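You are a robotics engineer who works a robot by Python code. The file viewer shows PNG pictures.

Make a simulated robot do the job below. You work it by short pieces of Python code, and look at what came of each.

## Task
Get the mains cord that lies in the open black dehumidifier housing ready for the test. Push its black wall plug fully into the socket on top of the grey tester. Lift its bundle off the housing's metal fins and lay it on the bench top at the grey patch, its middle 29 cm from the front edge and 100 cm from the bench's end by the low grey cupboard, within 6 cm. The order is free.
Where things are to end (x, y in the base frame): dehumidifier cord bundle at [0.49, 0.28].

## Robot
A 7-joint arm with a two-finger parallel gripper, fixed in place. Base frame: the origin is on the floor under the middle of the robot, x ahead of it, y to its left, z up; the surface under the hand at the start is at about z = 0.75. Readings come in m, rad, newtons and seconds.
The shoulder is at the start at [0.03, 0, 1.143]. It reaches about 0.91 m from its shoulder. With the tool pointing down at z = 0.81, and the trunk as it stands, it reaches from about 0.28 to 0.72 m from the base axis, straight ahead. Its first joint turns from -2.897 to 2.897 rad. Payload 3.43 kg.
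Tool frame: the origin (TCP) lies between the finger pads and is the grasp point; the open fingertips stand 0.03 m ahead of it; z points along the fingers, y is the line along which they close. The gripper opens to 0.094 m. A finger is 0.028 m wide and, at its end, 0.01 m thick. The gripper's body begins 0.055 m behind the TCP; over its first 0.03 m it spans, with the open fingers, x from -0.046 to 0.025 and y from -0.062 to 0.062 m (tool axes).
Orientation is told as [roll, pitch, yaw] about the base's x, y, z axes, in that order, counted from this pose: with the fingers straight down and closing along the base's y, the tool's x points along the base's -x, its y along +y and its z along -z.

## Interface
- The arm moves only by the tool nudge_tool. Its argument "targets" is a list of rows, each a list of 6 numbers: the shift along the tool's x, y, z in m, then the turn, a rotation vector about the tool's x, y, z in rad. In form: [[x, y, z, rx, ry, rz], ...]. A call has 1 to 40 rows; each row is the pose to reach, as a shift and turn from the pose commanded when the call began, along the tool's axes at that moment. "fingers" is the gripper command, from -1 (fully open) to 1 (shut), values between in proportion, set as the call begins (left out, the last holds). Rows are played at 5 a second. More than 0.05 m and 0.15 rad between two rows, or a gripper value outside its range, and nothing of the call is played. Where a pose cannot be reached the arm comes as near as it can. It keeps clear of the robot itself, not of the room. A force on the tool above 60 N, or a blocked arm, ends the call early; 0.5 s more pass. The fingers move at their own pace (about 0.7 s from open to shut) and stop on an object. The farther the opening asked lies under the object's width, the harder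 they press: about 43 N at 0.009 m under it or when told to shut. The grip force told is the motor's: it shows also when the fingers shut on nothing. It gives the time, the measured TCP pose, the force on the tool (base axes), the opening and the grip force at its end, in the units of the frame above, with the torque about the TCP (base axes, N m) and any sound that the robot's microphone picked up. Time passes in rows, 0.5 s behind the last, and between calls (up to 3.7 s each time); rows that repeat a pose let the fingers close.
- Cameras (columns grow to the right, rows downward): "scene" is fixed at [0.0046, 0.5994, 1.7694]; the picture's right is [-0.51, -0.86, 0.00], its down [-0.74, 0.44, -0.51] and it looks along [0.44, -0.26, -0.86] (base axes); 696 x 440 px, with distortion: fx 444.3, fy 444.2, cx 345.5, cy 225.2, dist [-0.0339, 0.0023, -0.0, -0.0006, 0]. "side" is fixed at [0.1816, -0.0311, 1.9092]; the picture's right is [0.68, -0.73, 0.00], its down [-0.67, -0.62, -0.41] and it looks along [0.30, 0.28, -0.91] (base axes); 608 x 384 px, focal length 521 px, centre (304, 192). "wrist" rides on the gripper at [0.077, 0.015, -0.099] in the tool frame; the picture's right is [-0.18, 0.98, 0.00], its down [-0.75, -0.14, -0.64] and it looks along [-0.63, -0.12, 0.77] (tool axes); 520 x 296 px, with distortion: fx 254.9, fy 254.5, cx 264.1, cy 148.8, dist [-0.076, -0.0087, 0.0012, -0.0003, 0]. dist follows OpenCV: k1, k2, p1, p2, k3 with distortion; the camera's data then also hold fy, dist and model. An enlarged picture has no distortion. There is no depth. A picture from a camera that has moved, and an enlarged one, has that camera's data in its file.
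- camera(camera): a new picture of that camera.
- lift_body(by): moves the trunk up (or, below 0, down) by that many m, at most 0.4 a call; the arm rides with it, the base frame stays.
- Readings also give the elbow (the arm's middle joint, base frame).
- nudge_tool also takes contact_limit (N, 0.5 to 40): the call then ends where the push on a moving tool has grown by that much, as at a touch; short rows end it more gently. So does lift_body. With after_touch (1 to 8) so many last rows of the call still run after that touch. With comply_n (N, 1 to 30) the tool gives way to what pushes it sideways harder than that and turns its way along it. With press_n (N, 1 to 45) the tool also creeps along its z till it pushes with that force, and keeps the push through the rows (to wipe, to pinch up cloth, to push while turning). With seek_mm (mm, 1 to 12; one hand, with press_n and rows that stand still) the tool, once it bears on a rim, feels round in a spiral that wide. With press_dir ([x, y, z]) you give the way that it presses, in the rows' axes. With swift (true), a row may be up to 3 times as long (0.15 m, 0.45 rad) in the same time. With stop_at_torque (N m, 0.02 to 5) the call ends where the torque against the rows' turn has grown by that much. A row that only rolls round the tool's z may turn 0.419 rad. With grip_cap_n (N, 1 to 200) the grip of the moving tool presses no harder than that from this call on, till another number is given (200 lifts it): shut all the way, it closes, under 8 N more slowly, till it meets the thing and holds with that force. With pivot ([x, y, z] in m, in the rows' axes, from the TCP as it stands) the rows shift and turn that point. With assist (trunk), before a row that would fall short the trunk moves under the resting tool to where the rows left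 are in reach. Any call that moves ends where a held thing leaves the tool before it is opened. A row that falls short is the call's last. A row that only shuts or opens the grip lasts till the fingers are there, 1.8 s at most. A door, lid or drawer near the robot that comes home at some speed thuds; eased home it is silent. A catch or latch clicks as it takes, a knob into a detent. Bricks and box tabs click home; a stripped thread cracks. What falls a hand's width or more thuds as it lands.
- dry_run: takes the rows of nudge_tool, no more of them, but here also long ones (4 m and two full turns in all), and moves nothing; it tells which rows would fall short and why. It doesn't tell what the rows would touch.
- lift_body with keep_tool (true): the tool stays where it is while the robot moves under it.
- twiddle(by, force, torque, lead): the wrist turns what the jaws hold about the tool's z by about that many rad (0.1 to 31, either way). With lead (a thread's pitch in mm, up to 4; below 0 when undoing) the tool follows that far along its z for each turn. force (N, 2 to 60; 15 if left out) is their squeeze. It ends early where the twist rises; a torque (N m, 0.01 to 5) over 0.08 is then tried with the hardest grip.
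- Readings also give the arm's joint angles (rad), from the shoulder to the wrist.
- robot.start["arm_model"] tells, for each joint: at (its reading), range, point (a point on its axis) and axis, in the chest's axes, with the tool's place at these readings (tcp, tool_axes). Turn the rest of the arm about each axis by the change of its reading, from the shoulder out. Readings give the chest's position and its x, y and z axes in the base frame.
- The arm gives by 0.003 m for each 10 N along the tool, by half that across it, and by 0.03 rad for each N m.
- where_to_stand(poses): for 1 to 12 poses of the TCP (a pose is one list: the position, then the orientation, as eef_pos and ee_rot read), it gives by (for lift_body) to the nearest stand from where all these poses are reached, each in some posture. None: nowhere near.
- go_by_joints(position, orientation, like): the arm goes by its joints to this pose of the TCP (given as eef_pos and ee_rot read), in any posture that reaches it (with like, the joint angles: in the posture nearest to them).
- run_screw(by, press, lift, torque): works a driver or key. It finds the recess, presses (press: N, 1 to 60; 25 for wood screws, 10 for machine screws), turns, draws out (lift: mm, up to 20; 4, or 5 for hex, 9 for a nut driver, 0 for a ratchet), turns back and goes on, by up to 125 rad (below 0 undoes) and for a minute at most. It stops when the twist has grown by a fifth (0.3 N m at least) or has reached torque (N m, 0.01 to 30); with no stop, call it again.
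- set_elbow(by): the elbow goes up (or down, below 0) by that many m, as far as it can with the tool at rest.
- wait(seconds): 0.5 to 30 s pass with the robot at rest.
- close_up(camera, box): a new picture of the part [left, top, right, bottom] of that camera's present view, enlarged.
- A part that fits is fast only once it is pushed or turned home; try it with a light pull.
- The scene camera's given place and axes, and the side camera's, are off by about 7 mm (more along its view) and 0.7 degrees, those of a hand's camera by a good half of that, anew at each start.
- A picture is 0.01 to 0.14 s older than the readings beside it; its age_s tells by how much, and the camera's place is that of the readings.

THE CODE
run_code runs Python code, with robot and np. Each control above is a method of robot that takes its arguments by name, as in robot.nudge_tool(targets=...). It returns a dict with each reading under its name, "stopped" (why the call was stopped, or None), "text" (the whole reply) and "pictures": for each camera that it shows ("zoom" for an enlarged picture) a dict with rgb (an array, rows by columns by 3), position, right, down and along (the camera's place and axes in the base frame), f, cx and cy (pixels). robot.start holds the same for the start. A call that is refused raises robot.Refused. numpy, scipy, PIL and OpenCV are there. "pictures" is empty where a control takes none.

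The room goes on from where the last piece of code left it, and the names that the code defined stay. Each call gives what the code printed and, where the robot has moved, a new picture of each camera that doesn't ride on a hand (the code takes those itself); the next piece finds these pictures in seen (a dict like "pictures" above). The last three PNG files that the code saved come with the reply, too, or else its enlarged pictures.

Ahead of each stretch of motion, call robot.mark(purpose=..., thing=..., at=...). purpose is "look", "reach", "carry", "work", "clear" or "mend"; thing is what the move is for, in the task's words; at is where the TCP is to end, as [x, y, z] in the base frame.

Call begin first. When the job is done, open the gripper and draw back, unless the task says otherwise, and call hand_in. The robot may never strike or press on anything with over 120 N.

Request:
begin()

```text
The code runs in /workdir/runs/start0.
clock: 0.0
eef_pos: [0.4782, -0.0478, 1.0816]
ee_rot: [0.0, -0.001, 0.002]
ft_force: [0.0, 0.4, -0.1]
wrist_torque: [-0.01, 0.02, 0.03]
gripper_width: 0.0941
gripper_force: 0.1
joint angles: [0.103, 0.368, -0.005, 1.881, 0.003, 0.892, -0.112]
elbow: [0.1963, -0.016, 1.4712]
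trunk travel left (down, up): [-0.152, 0.438]
chest position: [-0.0003, -0.0011, 1.1427]
chest axes: [[1.0, 0.0004, -0.0002], [-0.0004, 1.0, 0.0], [0.0002, 0.0, 1.0]]
at 0 s; pictures: scene, side
```

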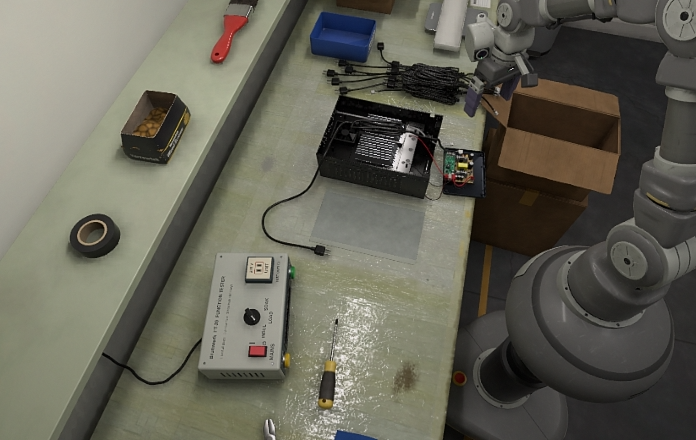

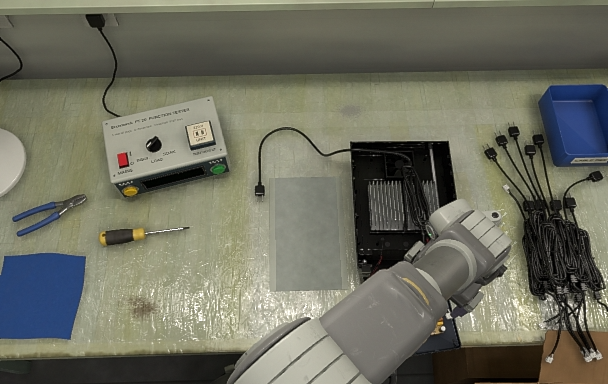

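```python
import pprint
print(robot.start.keys())
pprint.pprint({k:v for k,v in robot.start.items() if k not in('pictures',)})
from PIL import Image
def sv(r,name):
    p=r['pictures']; k=list(p)[0]; Image.fromarray(p[k]['rgb']).save(name); return p[k]
a=sv(robot.close_up(camera='scene',box=[305,80,465,210]),'a.png')
b=sv(robot.close_up(camera='side',box=[335,130,475,280]),'b.png')
c=sv(robot.camera(camera='wrist'),'c.png')
for p in (a,b,c): print({k:(v if k!='rgb' else v.shape) for k,v in p.items()})
```

```text
dict_keys(['stopped', 'text', 'clock', 'eef_pos', 'ee_rot', 'ft_force', 'wrist_torque', 'gripper_width', 'gripper_force', 'joint angles', 'elbow', 'trunk travel left (down, up)', 'chest position', 'chest axes', 'pictures', 'arm_model'])
{'arm_model': {'at': [0.10315,
                      0.36879,
                      -0.00576,
                      1.88094,
                      0.00314,
                      0.89186,
                      -0.111],
               'axis': [[0.0002, 0.0, -1.0],
                        [0.1029, 0.9947, 0.0],
                        [0.3584, -0.0371, 0.9328],
                        [0.1083, 0.9941, -0.0021],
                        [0.7737, -0.0856, -0.6278],
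                        [0.1102, 0.9939, 0.0004],
                        [0.0003, 0.0003, -1.0]],
               'point': [[0.0298, 0.0, -0.1654],
                         [0.0298, 0.0, 0.0002],
                         [0.0689, -0.004, 0.1021],
                         [0.195, -0.0173, 0.3263],
                         [0.3016, -0.029, 0.288],
                         [0.4784, -0.0485, 0.1446],
                         [0.4784, -0.0485, 0.0746]],
               'range': [[-2.86234, 2.86234],
                         [-1.46608, 2.05949],
                         [-2.56563, 2.56563],
                         [0.03491, 2.56563],
                         [-2.86234, 2.86234],
                         [-2.00713, 2.00713],
                         [-3.00197, 3.00197]],
               'slides': [False, False, False, False, False, False, False],
               'tcp': [0.4784, -0.0485, -0.0604],
               'tool_axes': [[-1.0, -0.0005, -0.0003],
                             [-0.0005, 1.0, 0.0003],
                             [0.0003, 0.0003, -1.0]]},
 'chest axes': [[1.0, 0.0004, -0.0002],
                [-0.0004, 1.0, 0.0],
                [0.0002, 0.0, 1.0]],
 'chest position': [-0.0003, -0.0011, 1.1427],
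 'clock': 0.0,
 'ee_rot': [0.0, -0.001, 0.002],
 'eef_pos': [0.4782, -0.0478, 1.0816],
 'elbow': [0.1963, -0.016, 1.4712],
 'ft_force': [0.0, 0.4, -0.1],
 'gripper_force': 0.1,
 'gripper_width': 0.0941,
 'joint angles': [0.103, 0.368, -0.005, 1.881, 0.003, 0.892, -0.112],
 'stopped': None,
 'text': 'clock: 0.0\n'
         'eef_pos: [0.4782, -0.0478, 1.0816]\n'
         'ee_rot: [0.0, -0.001, 0.002]\n'
         'ft_force: [0.0, 0.4, -0.1]\n'
         'wrist_torque: [-0.01, 0.02, 0.03]\n'
         'gripper_width: 0.0941\n'
         'gripper_force: 0.1\n'
         'joint angles: [0.103, 0.368, -0.005, 1.881, 0.003, 0.892, -0.112]\n'
         'elbow: [0.1963, -0.016, 1.4712]\n'
         'trunk travel left (down, up): [-0.152, 0.438]\n'
         'chest position: [-0.0003, -0.0011, 1.1427]\n'
         'chest axes: [[1.0, 0.0004, -0.0002], [-0.0004, 1.0, 0.0], [0.0002, '
         '0.0, 1.0]]',
 'trunk travel left (down, up)': [-0.152, 0.438],
 'wrist_torque': [-0.01, 0.02, 0.03]}
{'position': array([0.0046, 0.5994, 1.7694]), 'right': array([-0.5116, -0.8592,  0.    ]), 'down': array([-0.7368,  0.4388, -0.5144]), 'along': array([ 0.442 , -0.2632, -0.8576]), 'f': 1494.1, 'cx': 213.9, 'cy': 491.6, 'age_s': 0.038, 'rgb': (441, 696, 3)}
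{'position': array([ 0.1816, -0.0311,  1.9092]), 'right': array([ 0.6844, -0.7291,  0.    ]), 'down': array([-0.6658, -0.625 , -0.4075]), 'along': array([ 0.2971,  0.2789, -0.9132]), 'f': 1332.8, 'cx': 45.4, 'cy': 158.7, 'age_s': 0.045, 'rgb': (384, 608, 3)}
{'position': array([ 0.4033, -0.0344,  1.1806]), 'right': array([0.1839, 0.983 , 0.0022]), 'down': array([ 0.7527, -0.1422,  0.6429]), 'along': array([ 0.6321, -0.1166, -0.766 ]), 'f': 254.9, 'cx': 264.1, 'cy': 148.8, 'fy': 254.5, 'dist': array([-0.076 , -0.0087,  0.0012, -0.0003,  0.    ]), 'model': 'radial', 'age_s': 0.034, 'rgb': (296, 520, 3)}
at 0 s; pictures: a.png, b.png, c.png
```

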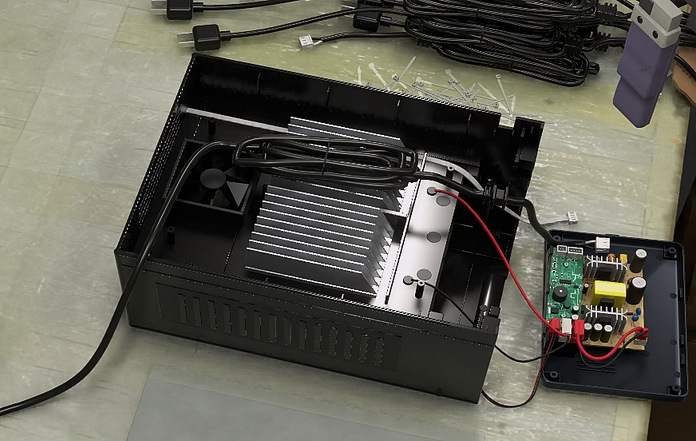

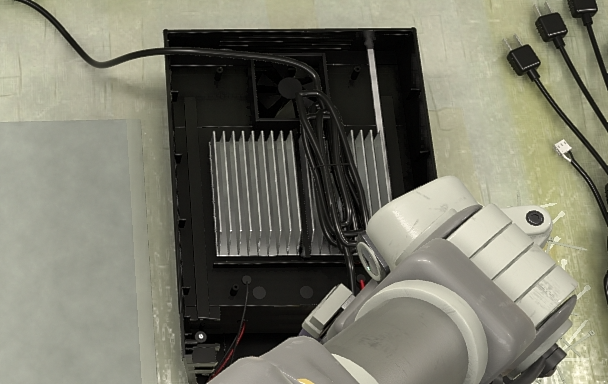

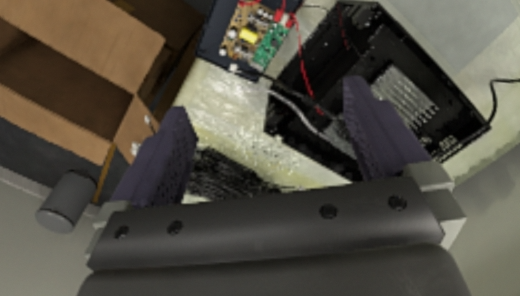

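```python
P={}
P['s_plug']=sv(robot.close_up(camera='scene',box=[295,232,345,266]),'a.png')
P['d_plug']=sv(robot.close_up(camera='side',box=[235,170,285,205]),'b.png')
P['s_test']=sv(robot.close_up(camera='scene',box=[225,245,305,295]),'c.png')
for k,p in P.items(): print(k,{k:(v if k!='rgb' else v.shape) for k,v in p.items()})
```

```text
s_plug {'position': array([0.0046, 0.5994, 1.7694]), 'right': array([-0.5116, -0.8592,  0.    ]), 'down': array([-0.7368,  0.4388, -0.5144]), 'along': array([ 0.442 , -0.2632, -0.8576]), 'f': 5752.9, 'cx': 678.1, 'cy': -88.0, 'age_s': 0.038, 'rgb': (441, 696, 3)}
d_plug {'position': array([ 0.1816, -0.0311,  1.9092]), 'right': array([ 0.6844, -0.7291,  0.    ]), 'down': array([-0.6658, -0.625 , -0.4075]), 'along': array([ 0.2971,  0.2789, -0.9132]), 'f': 5711.9, 'cx': 786.7, 'cy': 241.4, 'age_s': 0.045, 'rgb': (384, 608, 3)}
s_test {'position': array([0.0046, 0.5994, 1.7694]), 'right': array([-0.5116, -0.8592,  0.    ]), 'down': array([-0.7368,  0.4388, -0.5144]), 'along': array([ 0.442 , -0.2632, -0.8576]), 'f': 3848.2, 'cx': 1046.5, 'cy': -168.6, 'age_s': 0.038, 'rgb': (441, 696, 3)}
at 0 s; pictures: a.png, b.png, c.png
```

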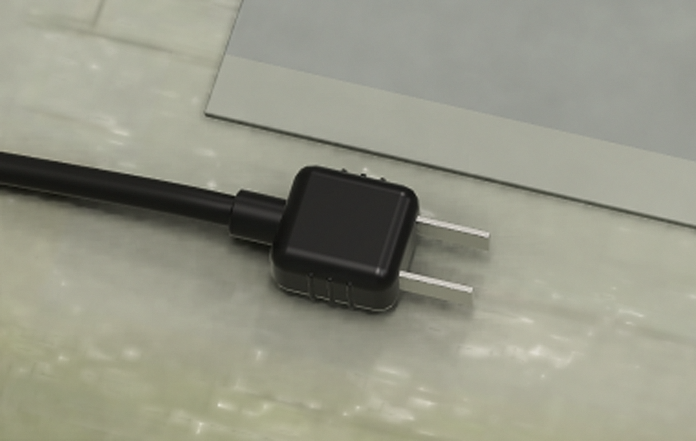

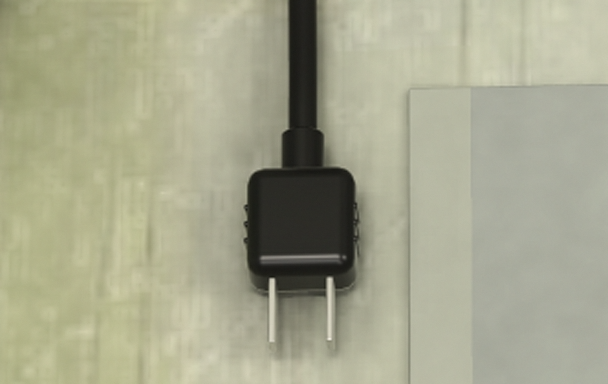

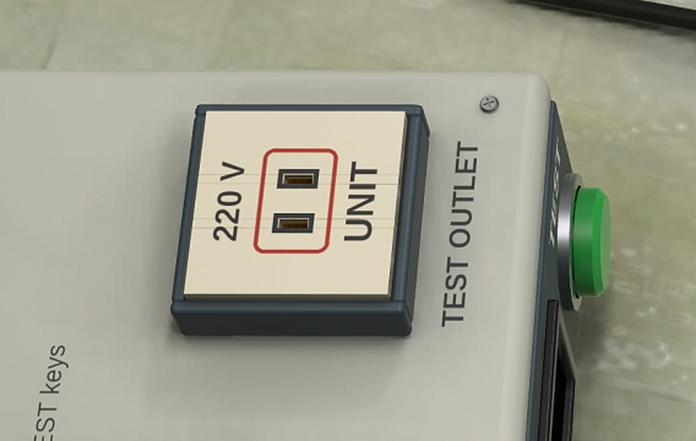

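```python
P['d_test']=sv(robot.close_up(camera='side',box=[165,110,245,160]),'a.png')
P['s_grip']=sv(robot.close_up(camera='scene',box=[440,10,580,130]),'b.png')
P['d_wide']=sv(robot.close_up(camera='side',box=[90,80,380,300]),'c.png')
for k in ('d_test','s_grip','d_wide'): print(k,{k:(v if k!='rgb' else v.shape) for k,v in P[k].items()})
```

```text
d_test {'position': array([ 0.1816, -0.0311,  1.9092]), 'right': array([ 0.6844, -0.7291,  0.    ]), 'down': array([-0.6658, -0.625 , -0.4075]), 'along': array([ 0.2971,  0.2789, -0.9132]), 'f': 3956.7, 'cx': 1056.4, 'cy': 625.2, 'age_s': 0.045, 'rgb': (384, 608, 3)}
s_grip {'position': array([0.0046, 0.5994, 1.7694]), 'right': array([-0.5116, -0.8592,  0.    ]), 'down': array([-0.7368,  0.4388, -0.5144]), 'along': array([ 0.442 , -0.2632, -0.8576]), 'f': 1583.3, 'cx': -246.9, 'cy': 781.0, 'age_s': 0.038, 'rgb': (441, 696, 3)}
d_wide {'position': array([ 0.1816, -0.0311,  1.9092]), 'right': array([ 0.6844, -0.7291,  0.    ]), 'down': array([-0.6658, -0.625 , -0.4075]), 'along': array([ 0.2971,  0.2789, -0.9132]), 'f': 908.7, 'cx': 424.4, 'cy': 195.5, 'age_s': 0.045, 'rgb': (384, 608, 3)}
at 0 s; pictures: a.png, b.png, c.png
```

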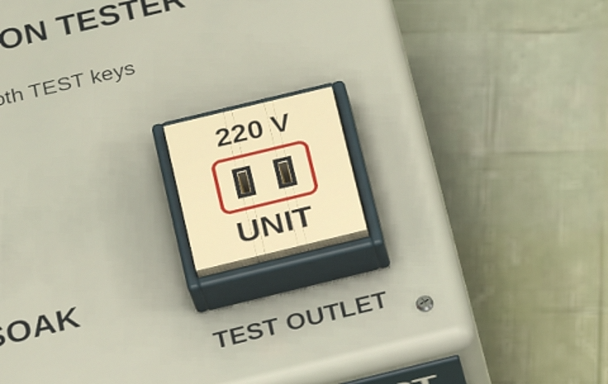

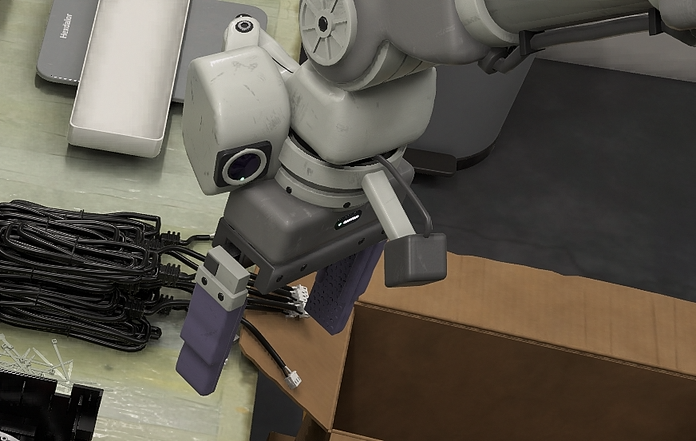

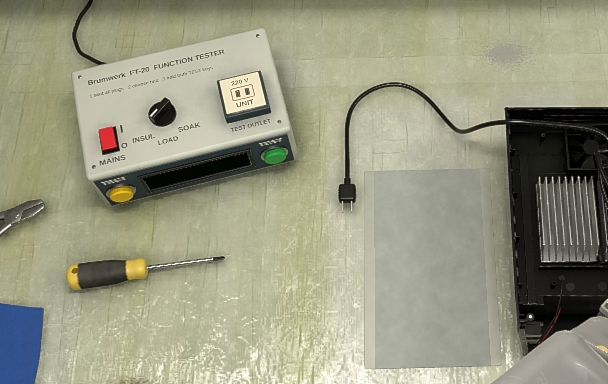

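```python
import cv2
from scipy.spatial.transform import Rotation as Rot
np.set_printoptions(precision=4,suppress=True,linewidth=160)
def ray(p,u,v):
    if 'dist' in p:
        K=np.array([[p['f'],0,p['cx']],[0,p.get('fy',p['f']),p['cy']],[0,0,1.]])
        x,y=cv2.undistortPointsIter(np.array([[[u,v]]],float),K,np.array(p['dist'],float),None,None,(3,100,1e-9))[0,0]
    else: x,y=(u-p['cx'])/p['f'],(v-p['cy'])/p['f']
    d=np.array(p['along'])+x*np.array(p['right'])+y*np.array(p['down'])
    return np.array(p['position']),d/np.linalg.norm(d)
def proj(p,X):
    X=np.atleast_2d(np.array(X,float))-p['position']
    c=np.stack([X@p['right'],X@p['down'],X@p['along']],1)
    if 'dist' in p:
        K=np.array([[p['f'],0,p['cx']],[0,p.get('fy',p['f']),p['cy']],[0,0,1.]])
        return cv2.projectPoints(c,np.zeros(3),np.zeros(3),K,np.array(p['dist'],float))[0][:,0]
    return np.stack([p['cx']+p['f']*c[:,0]/c[:,2],p['cy']+p['f']*c[:,1]/c[:,2]],1)
def tri(*obs):
    A=np.zeros((3,3));b=np.zeros(3);rs=[ray(*o) for o in obs]
    for o,d in rs:
        M=np.eye(3)-np.outer(d,d);A+=M;b+=M@o
    X=np.linalg.solve(A,b)
    return X,[round(float(np.linalg.norm(np.cross(X-o,d))),4) for o,d in rs]
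def onz(p,u,v,z):
    o,d=ray(p,u,v);return o+d*(z-o[2])/d[2]
P['s_h']=a;P['d_h']=b;P['w0']=c
print('tipL',tri((P['s_plug'],472,290),(P['d_plug'],272,341)))
print('tipR',tri((P['s_plug'],489,234),(P['d_plug'],331,340)))
print('rootL',tri((P['s_plug'],400,273),(P['d_plug'],272,279)))
print('rootR',tri((P['s_plug'],417,218),(P['d_plug'],330,277)))
print('top',tri((P['s_plug'],346,220),(P['d_plug'],301,215)))
print('patch corner',tri((P['s_plug'],206,114),(P['d_plug'],410,88)))
print('slotL',tri((P['s_test'],293,223),(P['d_test'],244.5,182)))
print('slotR',tri((P['s_test'],298,179),(P['d_test'],286,172)))
for n,s,d in [('c1',(184,293),(163,125)),('c2',(205,111),(333,86)),('c3',(406,111),(367,230)),('c4',(389,294),(196,271))]:
    print(n,tri((P['s_test'],*s),(P['d_test'],*d)))
print('housing far left',tri((a,115,250),(b,165,31)))
print('housing far right',tri((a,194,55),(b,415,29)))
print('fan',tri((a,213,179),(b,290,88)))
print('fin',tri((a,247,268),(b,212,133)))
print('tie1',tri((a,241,152),(b,318,116)))
print('tie2',tri((a,416,163),(b,350,233)))
```

```text
tipL (array([0.4553, 0.3754, 0.7903]), [0.0017, 0.0017])
tipR (array([0.4642, 0.3665, 0.79  ]), [0.0017, 0.0017])
rootL (array([0.4654, 0.3855, 0.7907]), [0.0016, 0.0016])
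rootR (array([0.4742, 0.3768, 0.7905]), [0.0016, 0.0016])
top (array([0.4787, 0.3898, 0.7951]), [0.0014, 0.0014])
patch corner (array([0.52  , 0.3991, 0.7816]), [0.0012, 0.0012])
slotL (array([0.452 , 0.551 , 0.8968]), [0.0006, 0.0006])
slotR (array([0.4627, 0.5447, 0.8964]), [0.0005, 0.0005])
c1 (array([0.448 , 0.5822, 0.8982]), [0.0004, 0.0004])
c2 (array([0.4925, 0.5569, 0.8958]), [0.0005, 0.0005])
c3 (array([0.4659, 0.513 , 0.8962]), [0.0007, 0.0007])
c4 (array([0.4222, 0.5388, 0.8971]), [0.0006, 0.0006])
housing far left (array([0.6729, 0.2865, 0.8966]), [0.002, 0.002])
housing far right (array([0.8241, 0.1293, 0.8945]), [0.0015, 0.0015])
fan (array([0.7145, 0.1763, 0.8747]), [0.0014, 0.0014])
fin (array([0.6336, 0.1976, 0.8669]), [0.0032, 0.0032])
tie1 (array([0.7148, 0.144 , 0.8802]), [0.0087, 0.0087])
tie2 (array([0.6236, 0.0508, 0.911 ]), [0.002, 0.002])
at 0 s; pictures: none, as the robot has not moved
```

```python
P['s_b']=sv(robot.close_up(camera='scene',box=[345,105,425,150]),'a.png')
P['s_e']=sv(robot.close_up(camera='scene',box=[400,115,480,165]),'b.png')
P['w_e']=sv(robot.close_up(camera='wrist',box=[210,30,390,170]),'c.png')
```

```text
at 0 s; pictures: a.png, b.png, c.png
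```

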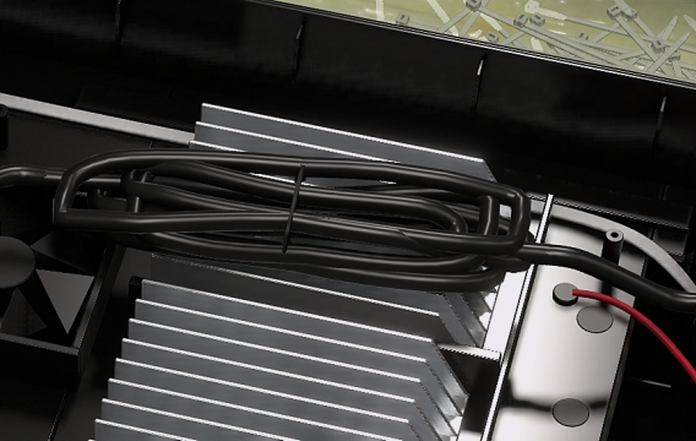

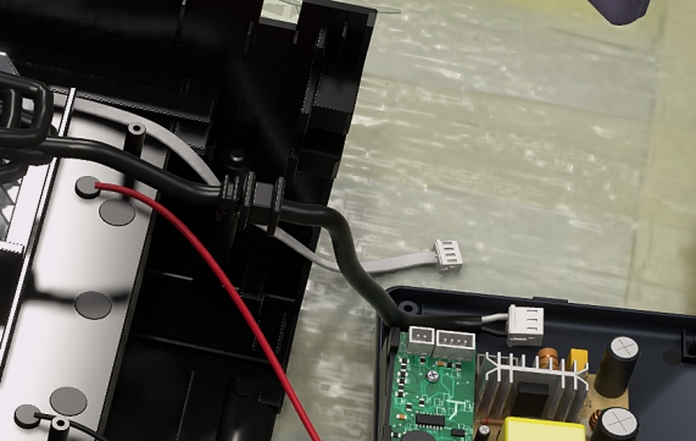

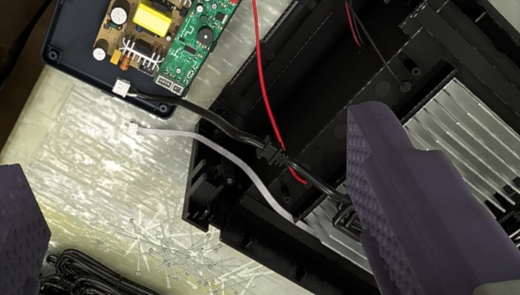

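```python
import time,pickle
SZ={'scene':(696,440),'side':(608,384),'wrist':(520,296)}
def mosaic(cam,n,box=None):
    W,H=SZ[cam]
    if box is None: box=[0,0,W,H]
    tw,th=W/n,H/n
    nx=max(1,int(np.ceil((box[2]-box[0]-tw)/(tw*0.92)))+1); ny=max(1,int(np.ceil((box[3]-box[1]-th)/(th*0.92)))+1)
    T=[]
    for y in np.linspace(box[1],max(box[1],box[3]-th),ny):
        for x in np.linspace(box[0],max(box[0],box[2]-tw),nx):
            T.append(robot.close_up(camera=cam,box=[int(round(x)),int(round(y)),min(W,int(round(x+tw))),min(H,int(round(y+th)))])['pictures']['zoom'])
    f=float(np.median([t['f'] for t in T]))
    x0=min(-t['cx']/t['f'] for t in T);x1=max((t['rgb'].shape[1]-t['cx'])/t['f'] for t in T)
    y0=min(-t['cy']/t['f'] for t in T);y1=max((t['rgb'].shape[0]-t['cy'])/t['f'] for t in T)
    w,h=int((x1-x0)*f),int((y1-y0)*f);cx,cy=-x0*f,-y0*f
    acc=np.zeros((h,w,3),np.float32);ws=np.zeros((h,w),np.float32)
    for t in T:
        s=f/t['f'];M=np.array([[s,0,cx-s*t['cx']],[0,s,cy-s*t['cy']]])
        m=np.zeros(t['rgb'].shape[:2],np.float32);m[2:-2,2:-2]=1
        mm=cv2.warpAffine(m,M,(w,h));acc+=cv2.warpAffine(t['rgb'].astype(np.float32),M,(w,h),flags=cv2.INTER_CUBIC)*mm[...,None];ws+=mm
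    out={k:np.array(T[0][k]) for k in('position','right','down','along')}
    out.update(f=f,cx=cx,cy=cy,rgb=np.clip(acc/np.maximum(ws,1e-6)[...,None],0,255).astype(np.uint8),cam=cam)
    return out
t=time.time()
M={}
M['w0']=mosaic('wrist',3);print(time.time()-t)
M['s0']=mosaic('scene',4,[180,0,560,400]);print(time.time()-t)
M['d0']=mosaic('side',4,[90,80,608,370]);print(time.time()-t)
for k,n in(('w0','a'),('s0','b'),('d0','c')):
    Image.fromarray(M[k]['rgb']).save(n+'.png');print(k,M[k]['rgb'].shape,M[k]['f'],M[k]['cx'],M[k]['cy'])
```

```text
8.415448665618896
18.152451515197754
28.0377140045166
w0 (992, 1737, 3) 658.35 899.7620579090554 508.4109794014769
s0 (1605, 1531, 3) 1754.6 665.2349087559726 905.103912235895
d0 (1160, 2072, 3) 2082.5 856.0 448.0
at 0 s; pictures: a.png, b.png
```

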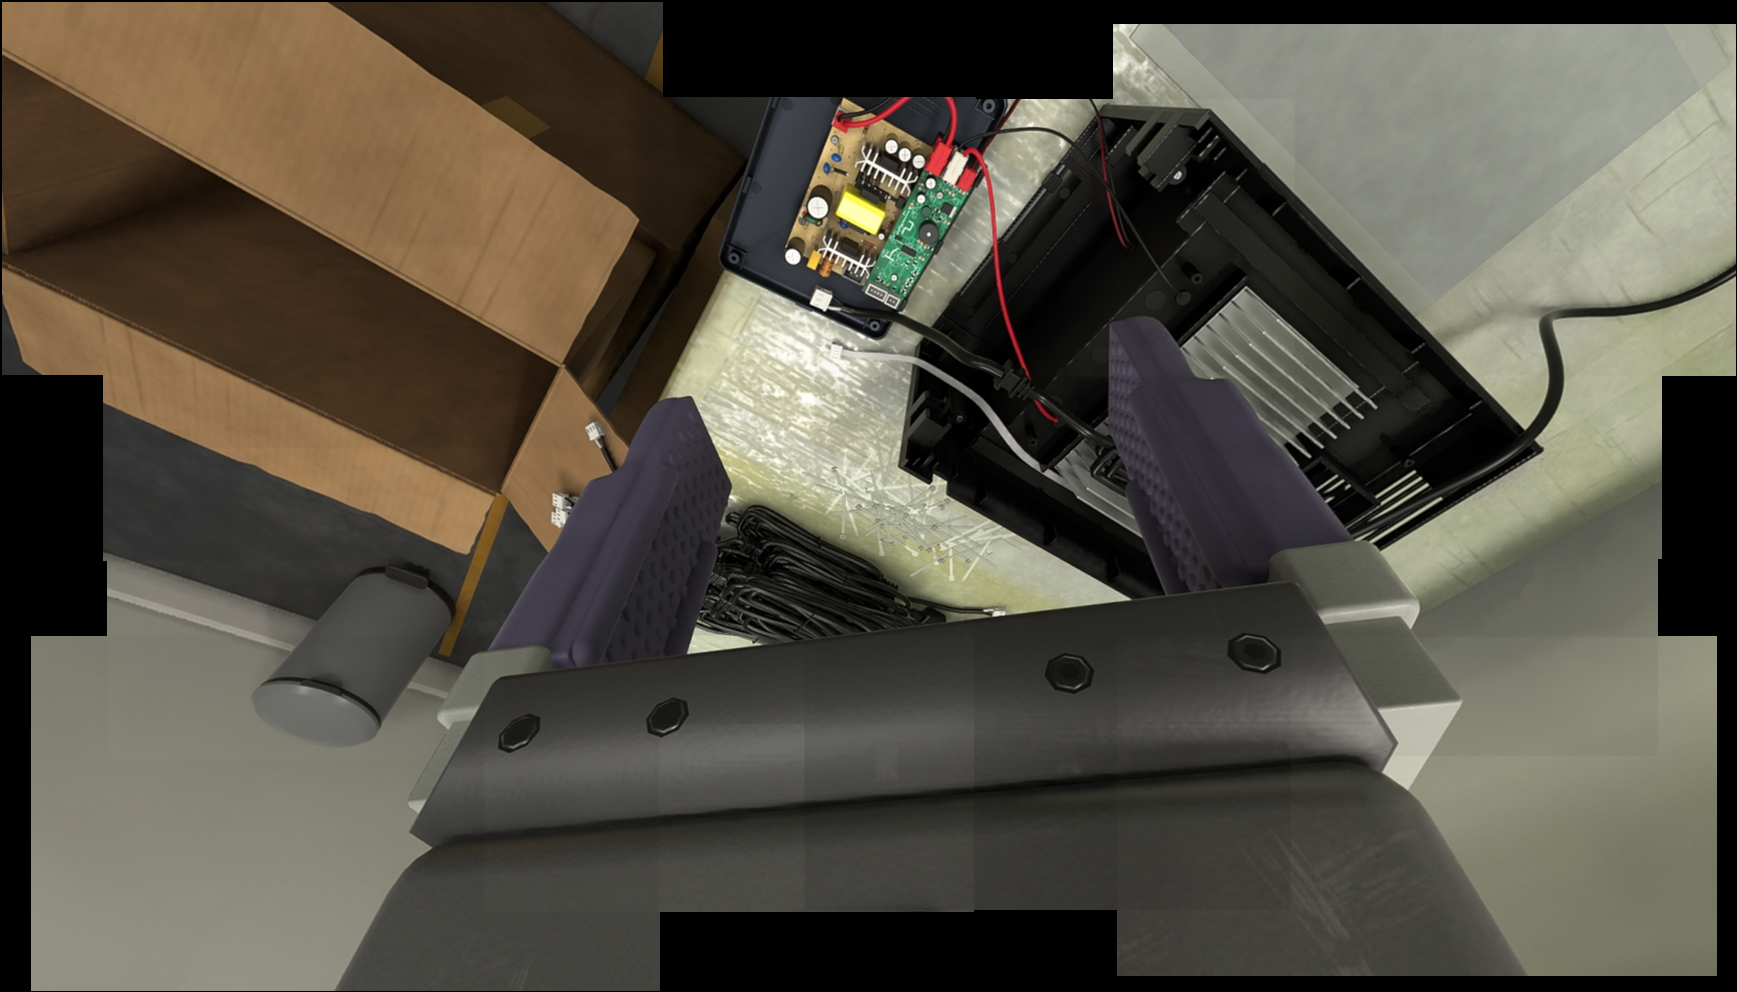

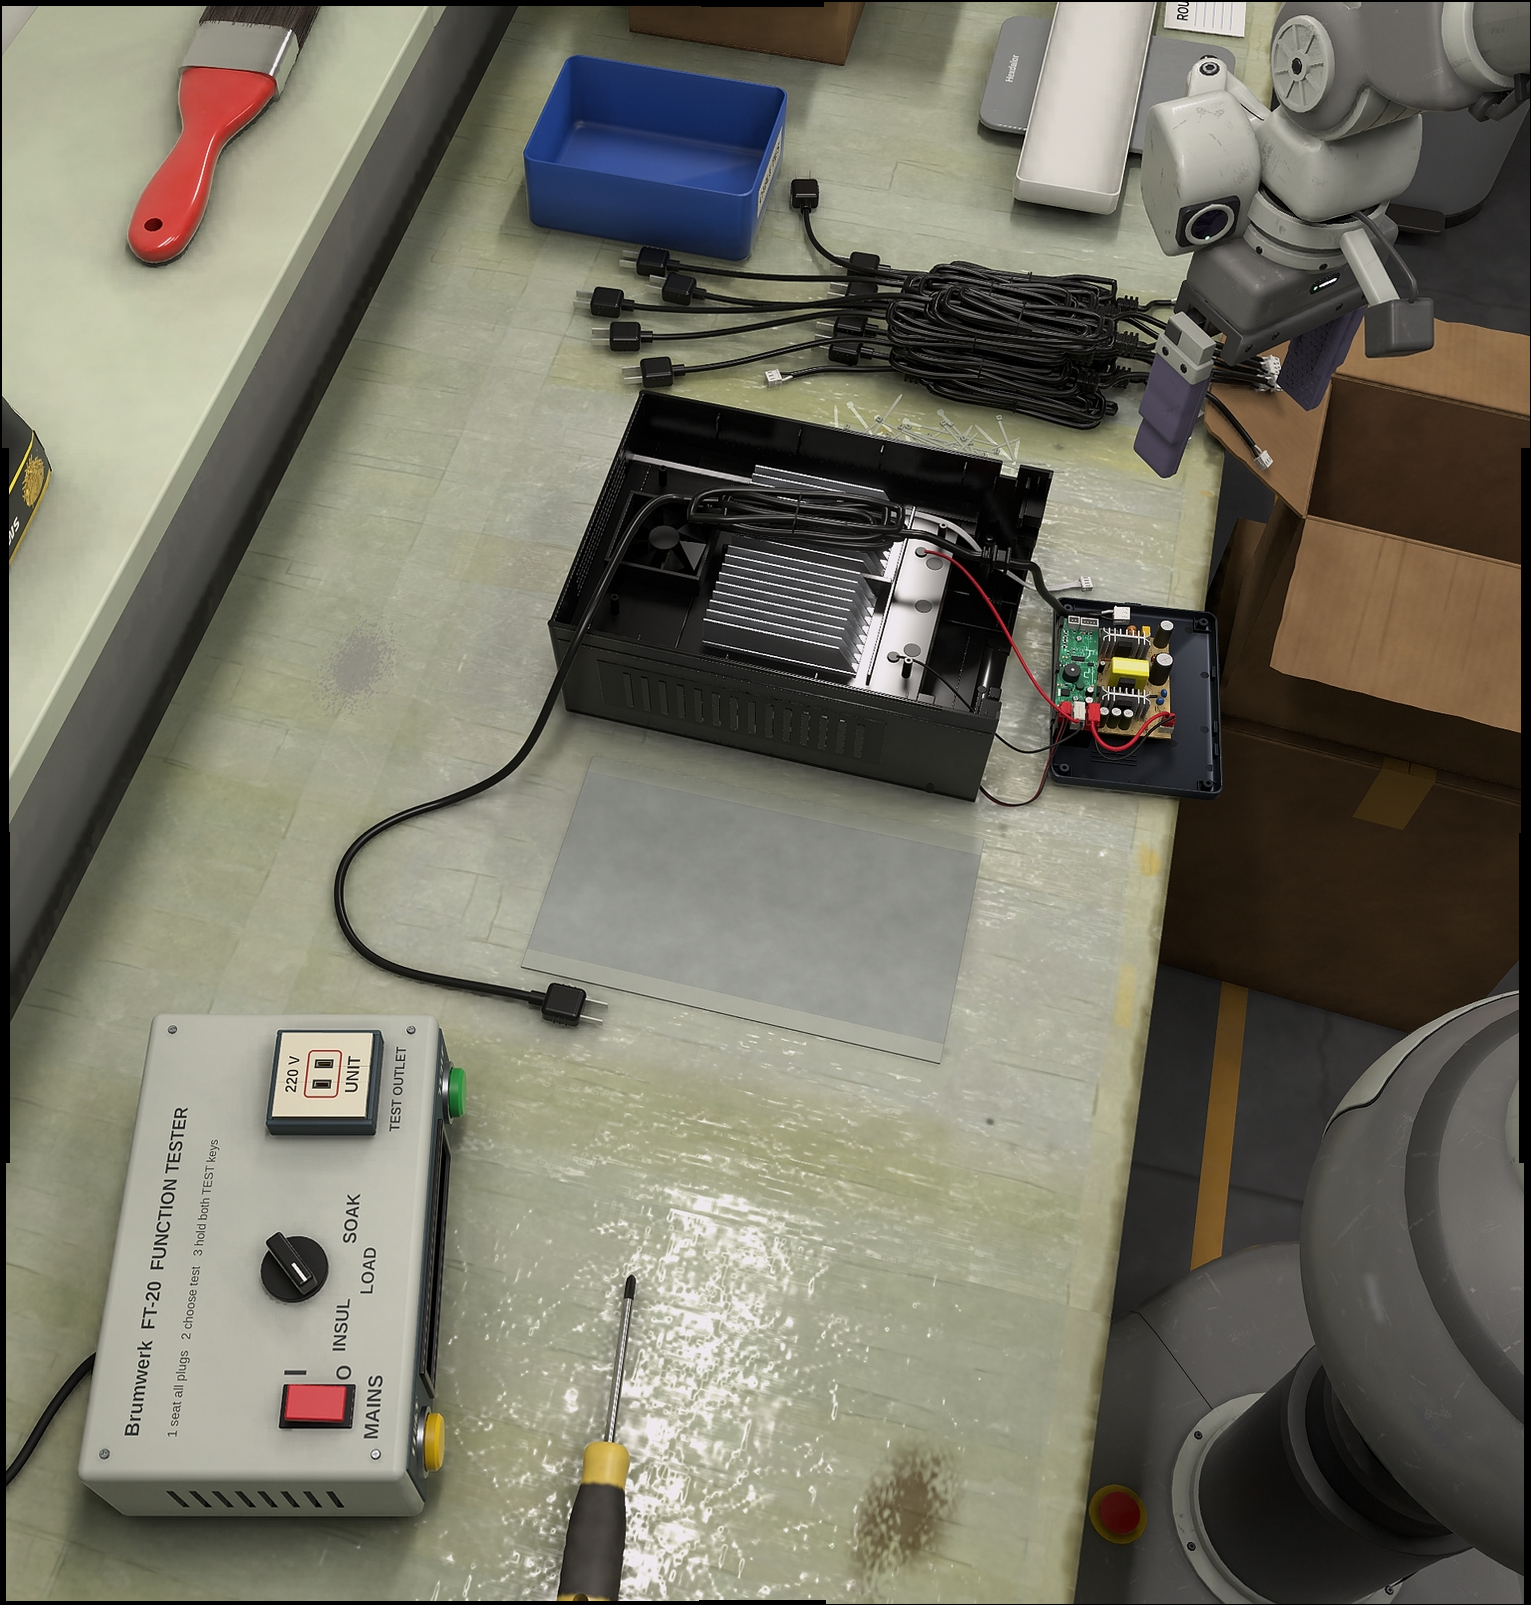

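View /workdir/runs/start0/c.png

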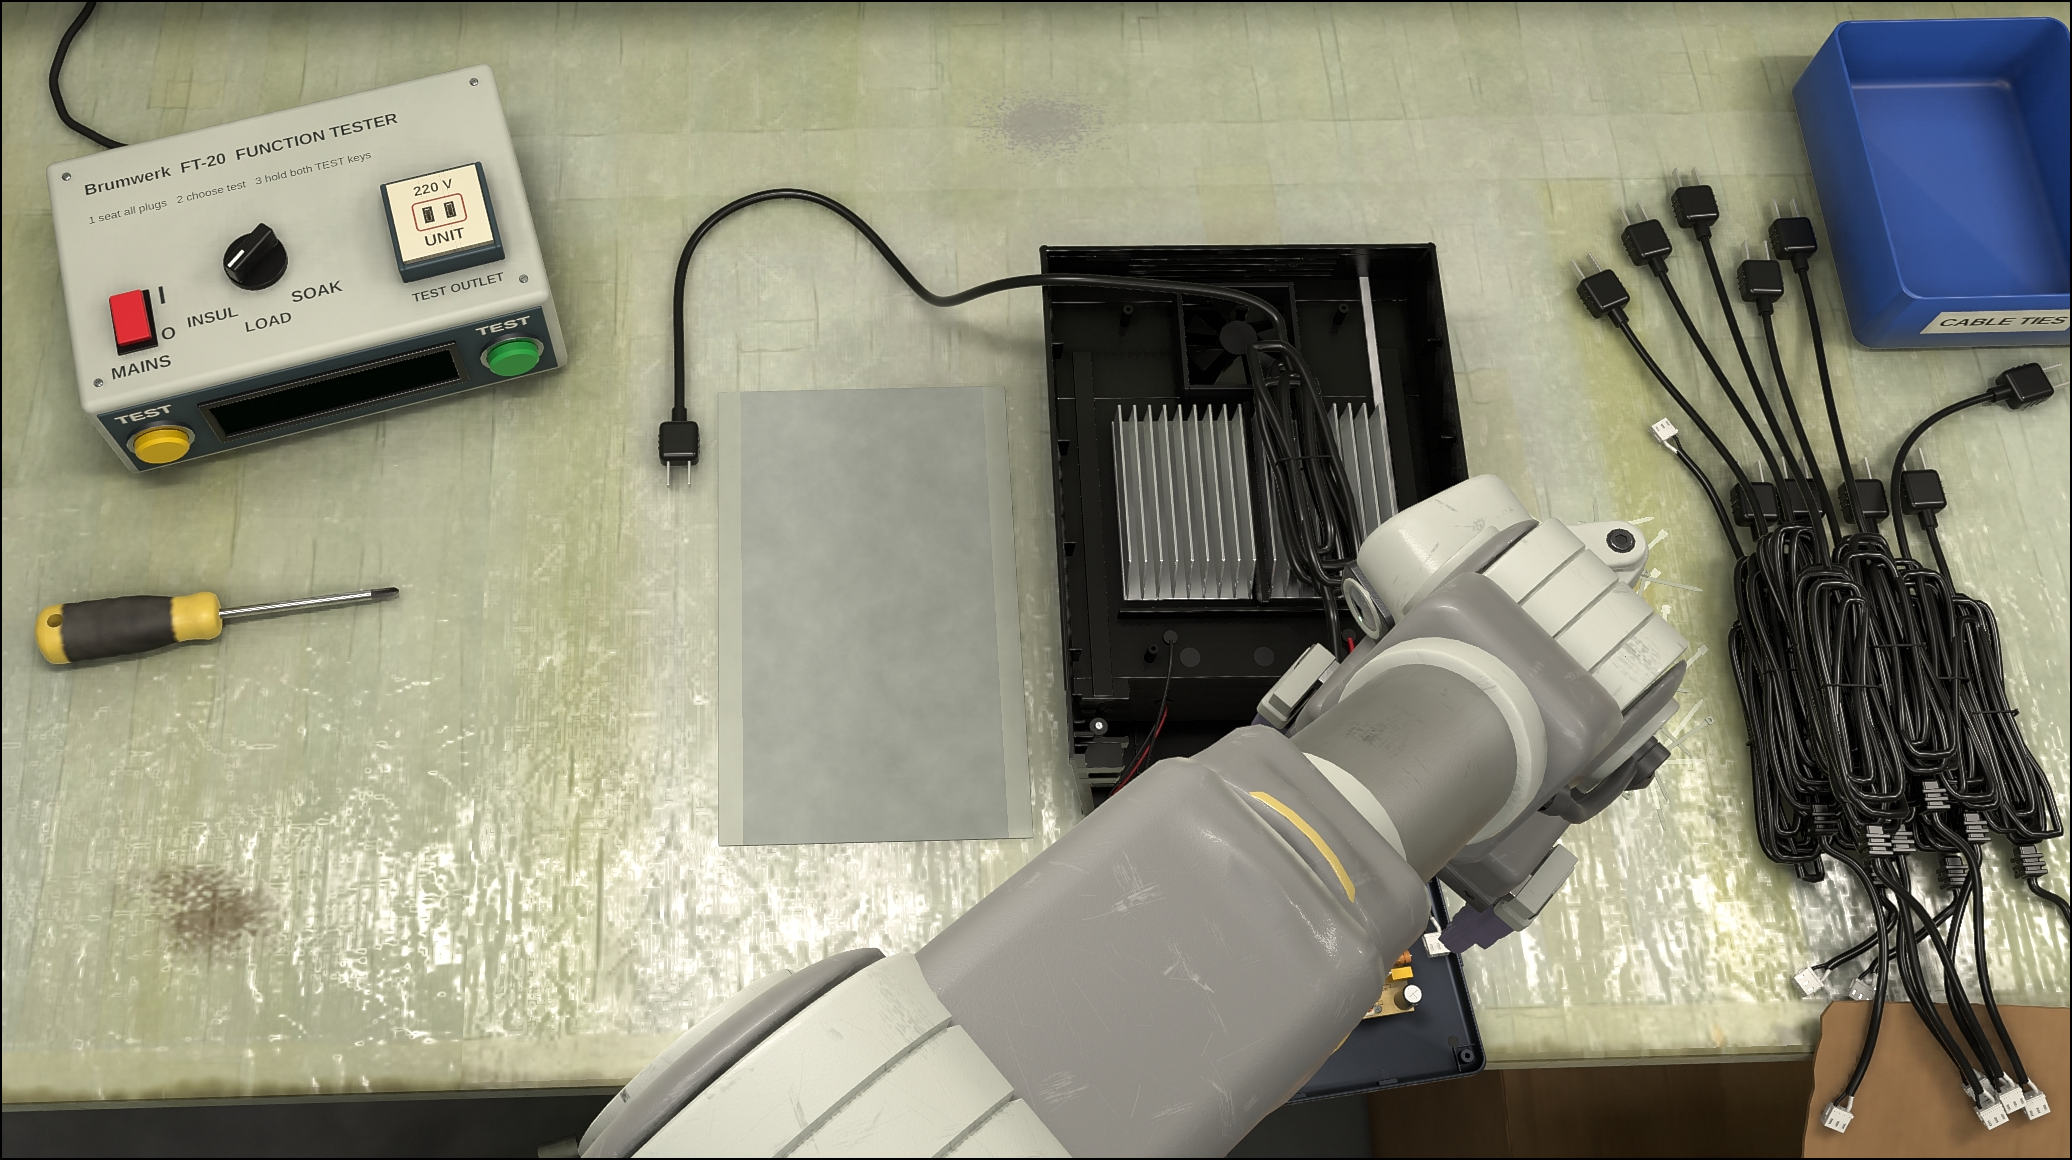

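```python
from scipy.optimize import least_squares
R0=np.diag([-1.,1,-1])
def Rof(rpy): return Rot.from_euler('xyz',rpy).as_matrix()@R0
def rpyof(R): return Rot.from_matrix(R@R0.T).as_euler('xyz')
st=robot.start
POSE={'0':(np.array(st['eef_pos']),Rof(st['ee_rot']))}
def crop(m,box,s=3,pts=None,name=None,gam=1.0):
    im=m['rgb'][box[1]:box[3],box[0]:box[2]]
    if gam!=1: im=(255*(im/255.)**gam).astype(np.uint8)
    im=cv2.resize(im,None,fx=s,fy=s,interpolation=cv2.INTER_CUBIC).copy()
    if pts is not None:
        for u,v in pts: cv2.drawMarker(im,(int(round((u-box[0]+.5)*s-.5)),int(round((v-box[1]+.5)*s-.5))),(255,0,0),cv2.MARKER_CROSS,9,1)
    if name: Image.fromarray(im).save(name)
    return im
p,R=POSE['0']
fp=np.array([[x,y,z] for x in(-.014,.014) for y in(-.057,-.047,.047,.057) for z in (0.03,0)])
crop(M['s0'],[1100,280,1400,500],3,proj(M['s0'],p+fp@R.T),'a.png',.7)
crop(M['w0'],[560,280,1300,680],2,proj(M['w0'],p+fp@R.T),'b.png',.7)
crop(M['d0'],[1220,620,1620,1000],2,proj(M['d0'],p+fp@R.T),'c.png',.7);
```

```text
at 0 s; pictures: a.png, b.png, c.png
```

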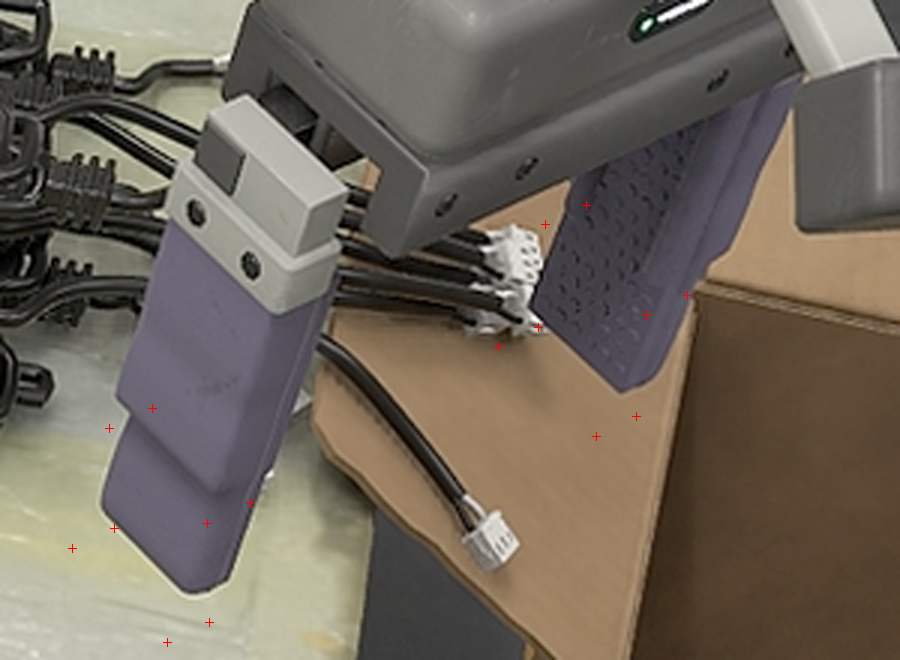

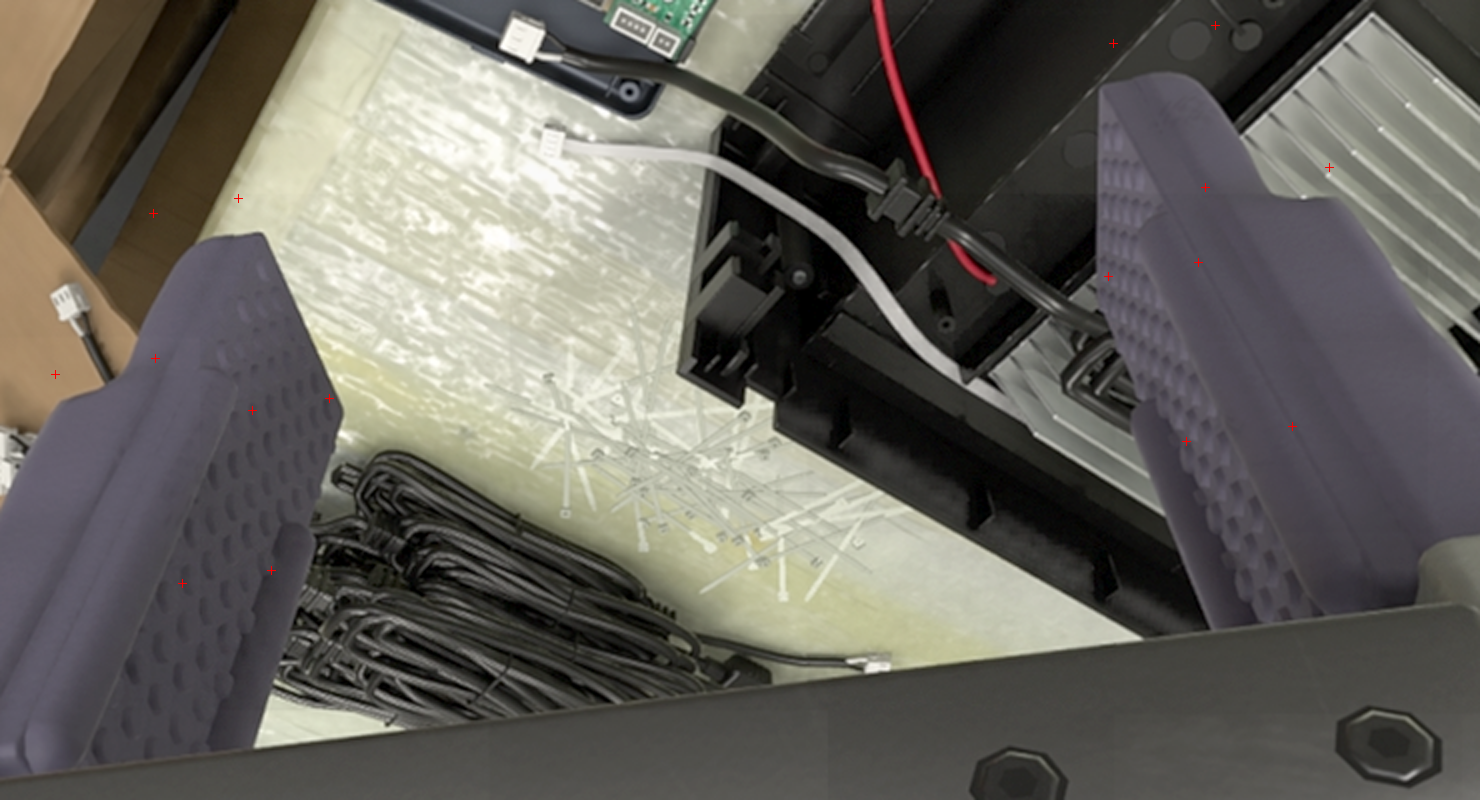

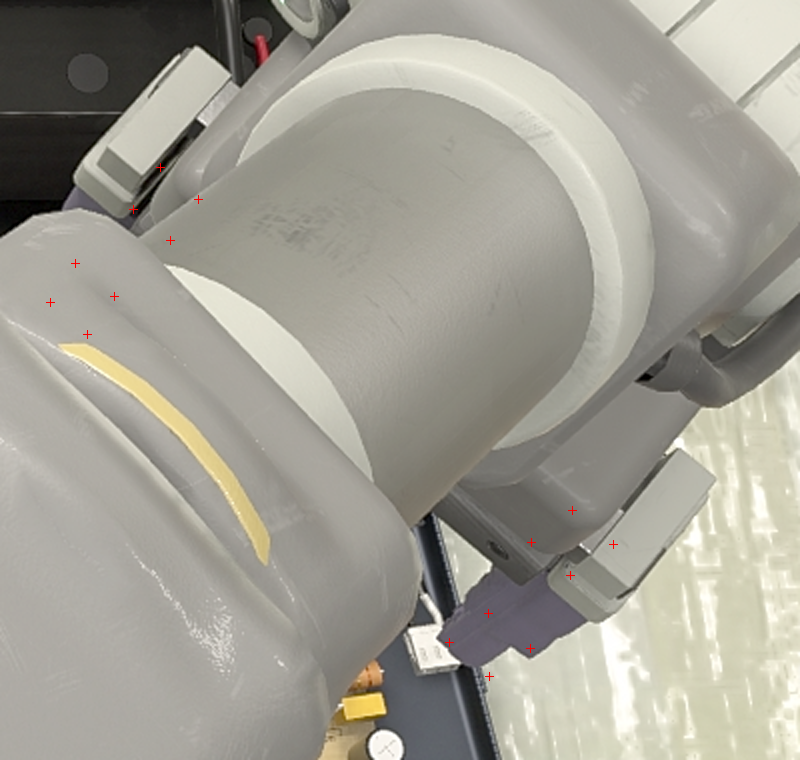

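```python
FE={ # static features: name -> {mosaic:(u,v)}
'pFL':{'s0':(521,966),'d0':(719,392),'w0':(1731,63)},
'pNL':{'s0':(940,1062),'d0':(719,845)},
'pNR':{'s0':(983,841),'d0':(1033,838),'w0':(1131,37)},
'pFR':{'s0':(592,757),'d0':(1003,387)},
't1':{'s0':(172,1029),'d0':(474,82)},'t2':{'s0':(411,1029),'d0':(523,279)},
't3':{'s0':(104,1453),'d0':(66,176)},'t4':{'s0':(375,1454),'d0':(98,383)},
'hFL':{'s0':(551,623),'d0':(1044,247),'w0':(1539,451)},
'hFR':{'s0':(642,394),'d0':(1432,246)},
'cap1':{'s0':(1166,625),'d0':(1413,994),'w0':(793,257)},
'cap2':{'s0':(1164,661),'w0':(818,208)},
'post':{'s0':(1203,622),'d0':(1467,1055),'w0':(733,258)},
'term':{'s0':(893,656),'d0':(1170,636),'w0':(1183,298)},
'conn':{'s0':(1264,459),'d0':(1837,1118),'w0':(595,432)},
'gconn':{'s0':(1086,583),'w0':(836,352)},
'slotL':{'s_test':(293,223),'d_test':(244.5,182)},
'slotR':{'s_test':(298,179),'d_test':(286,172)},
}
for k,v in P.items():
    if k!='w0': M[k]=dict(v,cam={'s':'scene','d':'side','w':'wrist'}[k[0]])
def uc(o,s,u,v): return (o[0]+(u+.5)/s-.5,o[1]+(v+.5)/s-.5)
# tool features: (mosaic, pose key, function of shape params, uv)
TF=[('w0','0',lambda g:(g[5],-g[1],g[2]),(519,733)),('w0','0',lambda g:(g[5],-g[0],g[2]),(667,717)),('w0','0',lambda g:(g[5],g[0],g[2]),(1069,672)),('w0','0',lambda g:(g[5],g[1],g[2]),(1254,652)),
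('s0','0',lambda g:(g[5],g[1],g[2]),uc((1100,280),3,446,205)),('s0','0',lambda g:(g[5],g[0],g[2]),uc((1100,280),3,527,168)),('s0','0',lambda g:(g[5],-g[0],g[2]),uc((1100,280),3,718,79)),
('d0','0',lambda g:(g[5],-g[1],g[2]),uc((1220,620),2,498,550)),
('w0','0',lambda g:(g[3],-.047,g[4]),uc((560,280),2,262,233)),('w0','0',lambda g:(-g[3],-.047,g[4]),uc((560,280),2,343,412)),
('w0','0',lambda g:(g[3],.047,g[4]),uc((560,280),2,1100,87)),('w0','0',lambda g:(-g[3],.047,g[4]),uc((560,280),2,1097,298)),
('s0','0',lambda g:(g[3],-.047,g[4]),uc((1100,280),3,622,392)),('s0','0',lambda g:(-g[3],-.047,g[4]),uc((1100,280),3,533,306)),('s0','0',lambda g:(g[3],.047,g[4]),uc((1100,280),3,229,582)),
('d0','0',lambda g:(g[3],-.047,g[4]),uc((1220,620),2,437,640))]
CI={'scene':0,'side':1,'wrist':2}
COR=np.zeros((3,6))
def cc(m,cor=None):
    if isinstance(m,str): m=M[m]
    c=(COR if cor is None else cor)[CI[m['cam']]]
    A=np.stack([m['right'],m['down'],m['along']],1);U,_,Vt=np.linalg.svd(A);A=U@Vt
    B=A@Rot.from_rotvec(c[3:]).as_matrix()
    return dict(m,position=m['position']+A@c[:3],right=B[:,0],down=B[:,1],along=B[:,2])
PLANES=[['pFL','pNL','pNR','pFR'],['t1','t2','t3','t4'],['slotL','slotR']]
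ZFIX={}
def BA(verbose=True):
    global COR,G,X
    names=list(FE)
    X0=np.array([tri(*[(cc(k),*uv) for k,uv in FE[n].items()])[0] for n in names])
    g0=np.array([.025,.046,-.062,.0135,.03,.025]);gs=np.array([.01,.01,.01,.001,.0005,.001])
    sg=np.array([[.005,.005,.008,.008,.008,.008]]*2+[[.003,.003,.005,.005,.005,.005]])
    used=set(k for n in names for k in FE[n])|set(t[0] for t in TF)
    def res(x,show=False):
        cor=x[:18].reshape(3,6);g=x[18:24];Xs=x[24:].reshape(-1,3);C={k:cc(k,cor) for k in used}
        r=[(cor/sg).ravel(),(g-g0)/gs]
        for n,Xp in zip(names,Xs):
            for k,uv in FE[n].items():
                e=proj(C[k],Xp)[0]-uv;r.append(e/1.0)
                if show and np.abs(e).max()>1.5:print(n,k,e)
        for k,pk,fn,uv in TF:
            p,R=POSE[pk];e=proj(C[k],p+R@np.array(fn(g)))[0]-uv;r.append(e/(2.5 if k[0]=='w' else 1.5))
            if show and np.abs(e).max()>2:print('tool',k,np.array(fn(g)),e)
        for pl in PLANES:
            z=np.array([Xs[names.index(n),2] for n in pl]);r.append((z-z.mean())/.0003)
        for n,(z,s) in ZFIX.items(): r.append([(Xs[names.index(n),2]-z)/s])
        return np.concatenate(r)
    s=least_squares(res,np.r_[COR.ravel(),g0,X0.ravel()],loss='soft_l1',f_scale=2,x_scale=.001)
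    res(s.x,verbose);COR=s.x[:18].reshape(3,6);G=s.x[18:24];X=dict(zip(names,s.x[24:].reshape(-1,3)))
    sd=np.sqrt(np.diag(np.linalg.inv(s.jac.T@s.jac)))
    print(COR);print(G)
    for i,n in enumerate(names):print(n,X[n],sd[24+3*i:27+3*i])
BA()
```

```text
[[ 0.0003  0.0009  0.0017 -0.008  -0.0021 -0.0066]
 [ 0.002   0.0043  0.0105 -0.0001  0.0028 -0.0077]
 [ 0.0006 -0.0024 -0.0061 -0.002  -0.0063  0.    ]]
[ 0.0213  0.0387 -0.0627  0.0134  0.0299  0.0237]
pFL [0.527  0.4009 0.7532] [0.0017 0.0025 0.0023]
pNL [0.3306 0.2033 0.7531] [0.0014 0.0015 0.0023]
pNR [0.4538 0.0806 0.753 ] [0.001  0.001  0.0023]
pFR [0.6497 0.2782 0.7531] [0.0019 0.002  0.0023]
t1 [0.5419 0.6145 0.8514] [0.0023 0.0034 0.0024]
t2 [0.4714 0.4949 0.8514] [0.0019 0.0028 0.0024]
t3 [0.3337 0.7372 0.8514] [0.0025 0.004  0.0025]
t4 [0.2631 0.6177 0.8514] [0.0023 0.0034 0.0024]
hFL [0.6822 0.2872 0.8713] [0.0018 0.0019 0.0019]
hFR [0.8355 0.1296 0.8697] [0.0025 0.0016 0.0024]
cap1 [ 0.5216 -0.1223  0.7865] [0.0012 0.001  0.0028]
cap2 [ 0.4976 -0.1006  0.7861] [0.0012 0.0011 0.0029]
post [ 0.5224 -0.1643  0.764 ] [0.0013 0.0012 0.003 ]
term [0.5666 0.0906 0.8372] [0.0012 0.001  0.002 ]
conn [ 0.6394 -0.3292  0.7419] [0.0022 0.0023 0.0039]
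gconn [ 0.6012 -0.119   0.755 ] [0.0019 0.0014 0.0035]
slotL [0.4574 0.5551 0.8692] [0.0019 0.003  0.0022]
slotR [0.4681 0.5488 0.8692] [0.0019 0.003  0.0022]
at 0 s; pictures: none, as the robot has not moved
```

```python
def cu(cam,box,key,name=None,gam=1.0,s=1):
    m=dict(robot.close_up(camera=cam,box=[int(round(b)) for b in box])['pictures']['zoom'],cam=cam);M[key]=m
    if name: crop(m,[0,0,2000,2000],s,None,name,gam)
    return m
cu('side',[385,155,445,235],'d_b','a.png',.55,2)
crop(M['s_b'],[0,0,696,441],2,None,'b.png',.55);
```

```text
at 0 s; pictures: a.png, b.png
```

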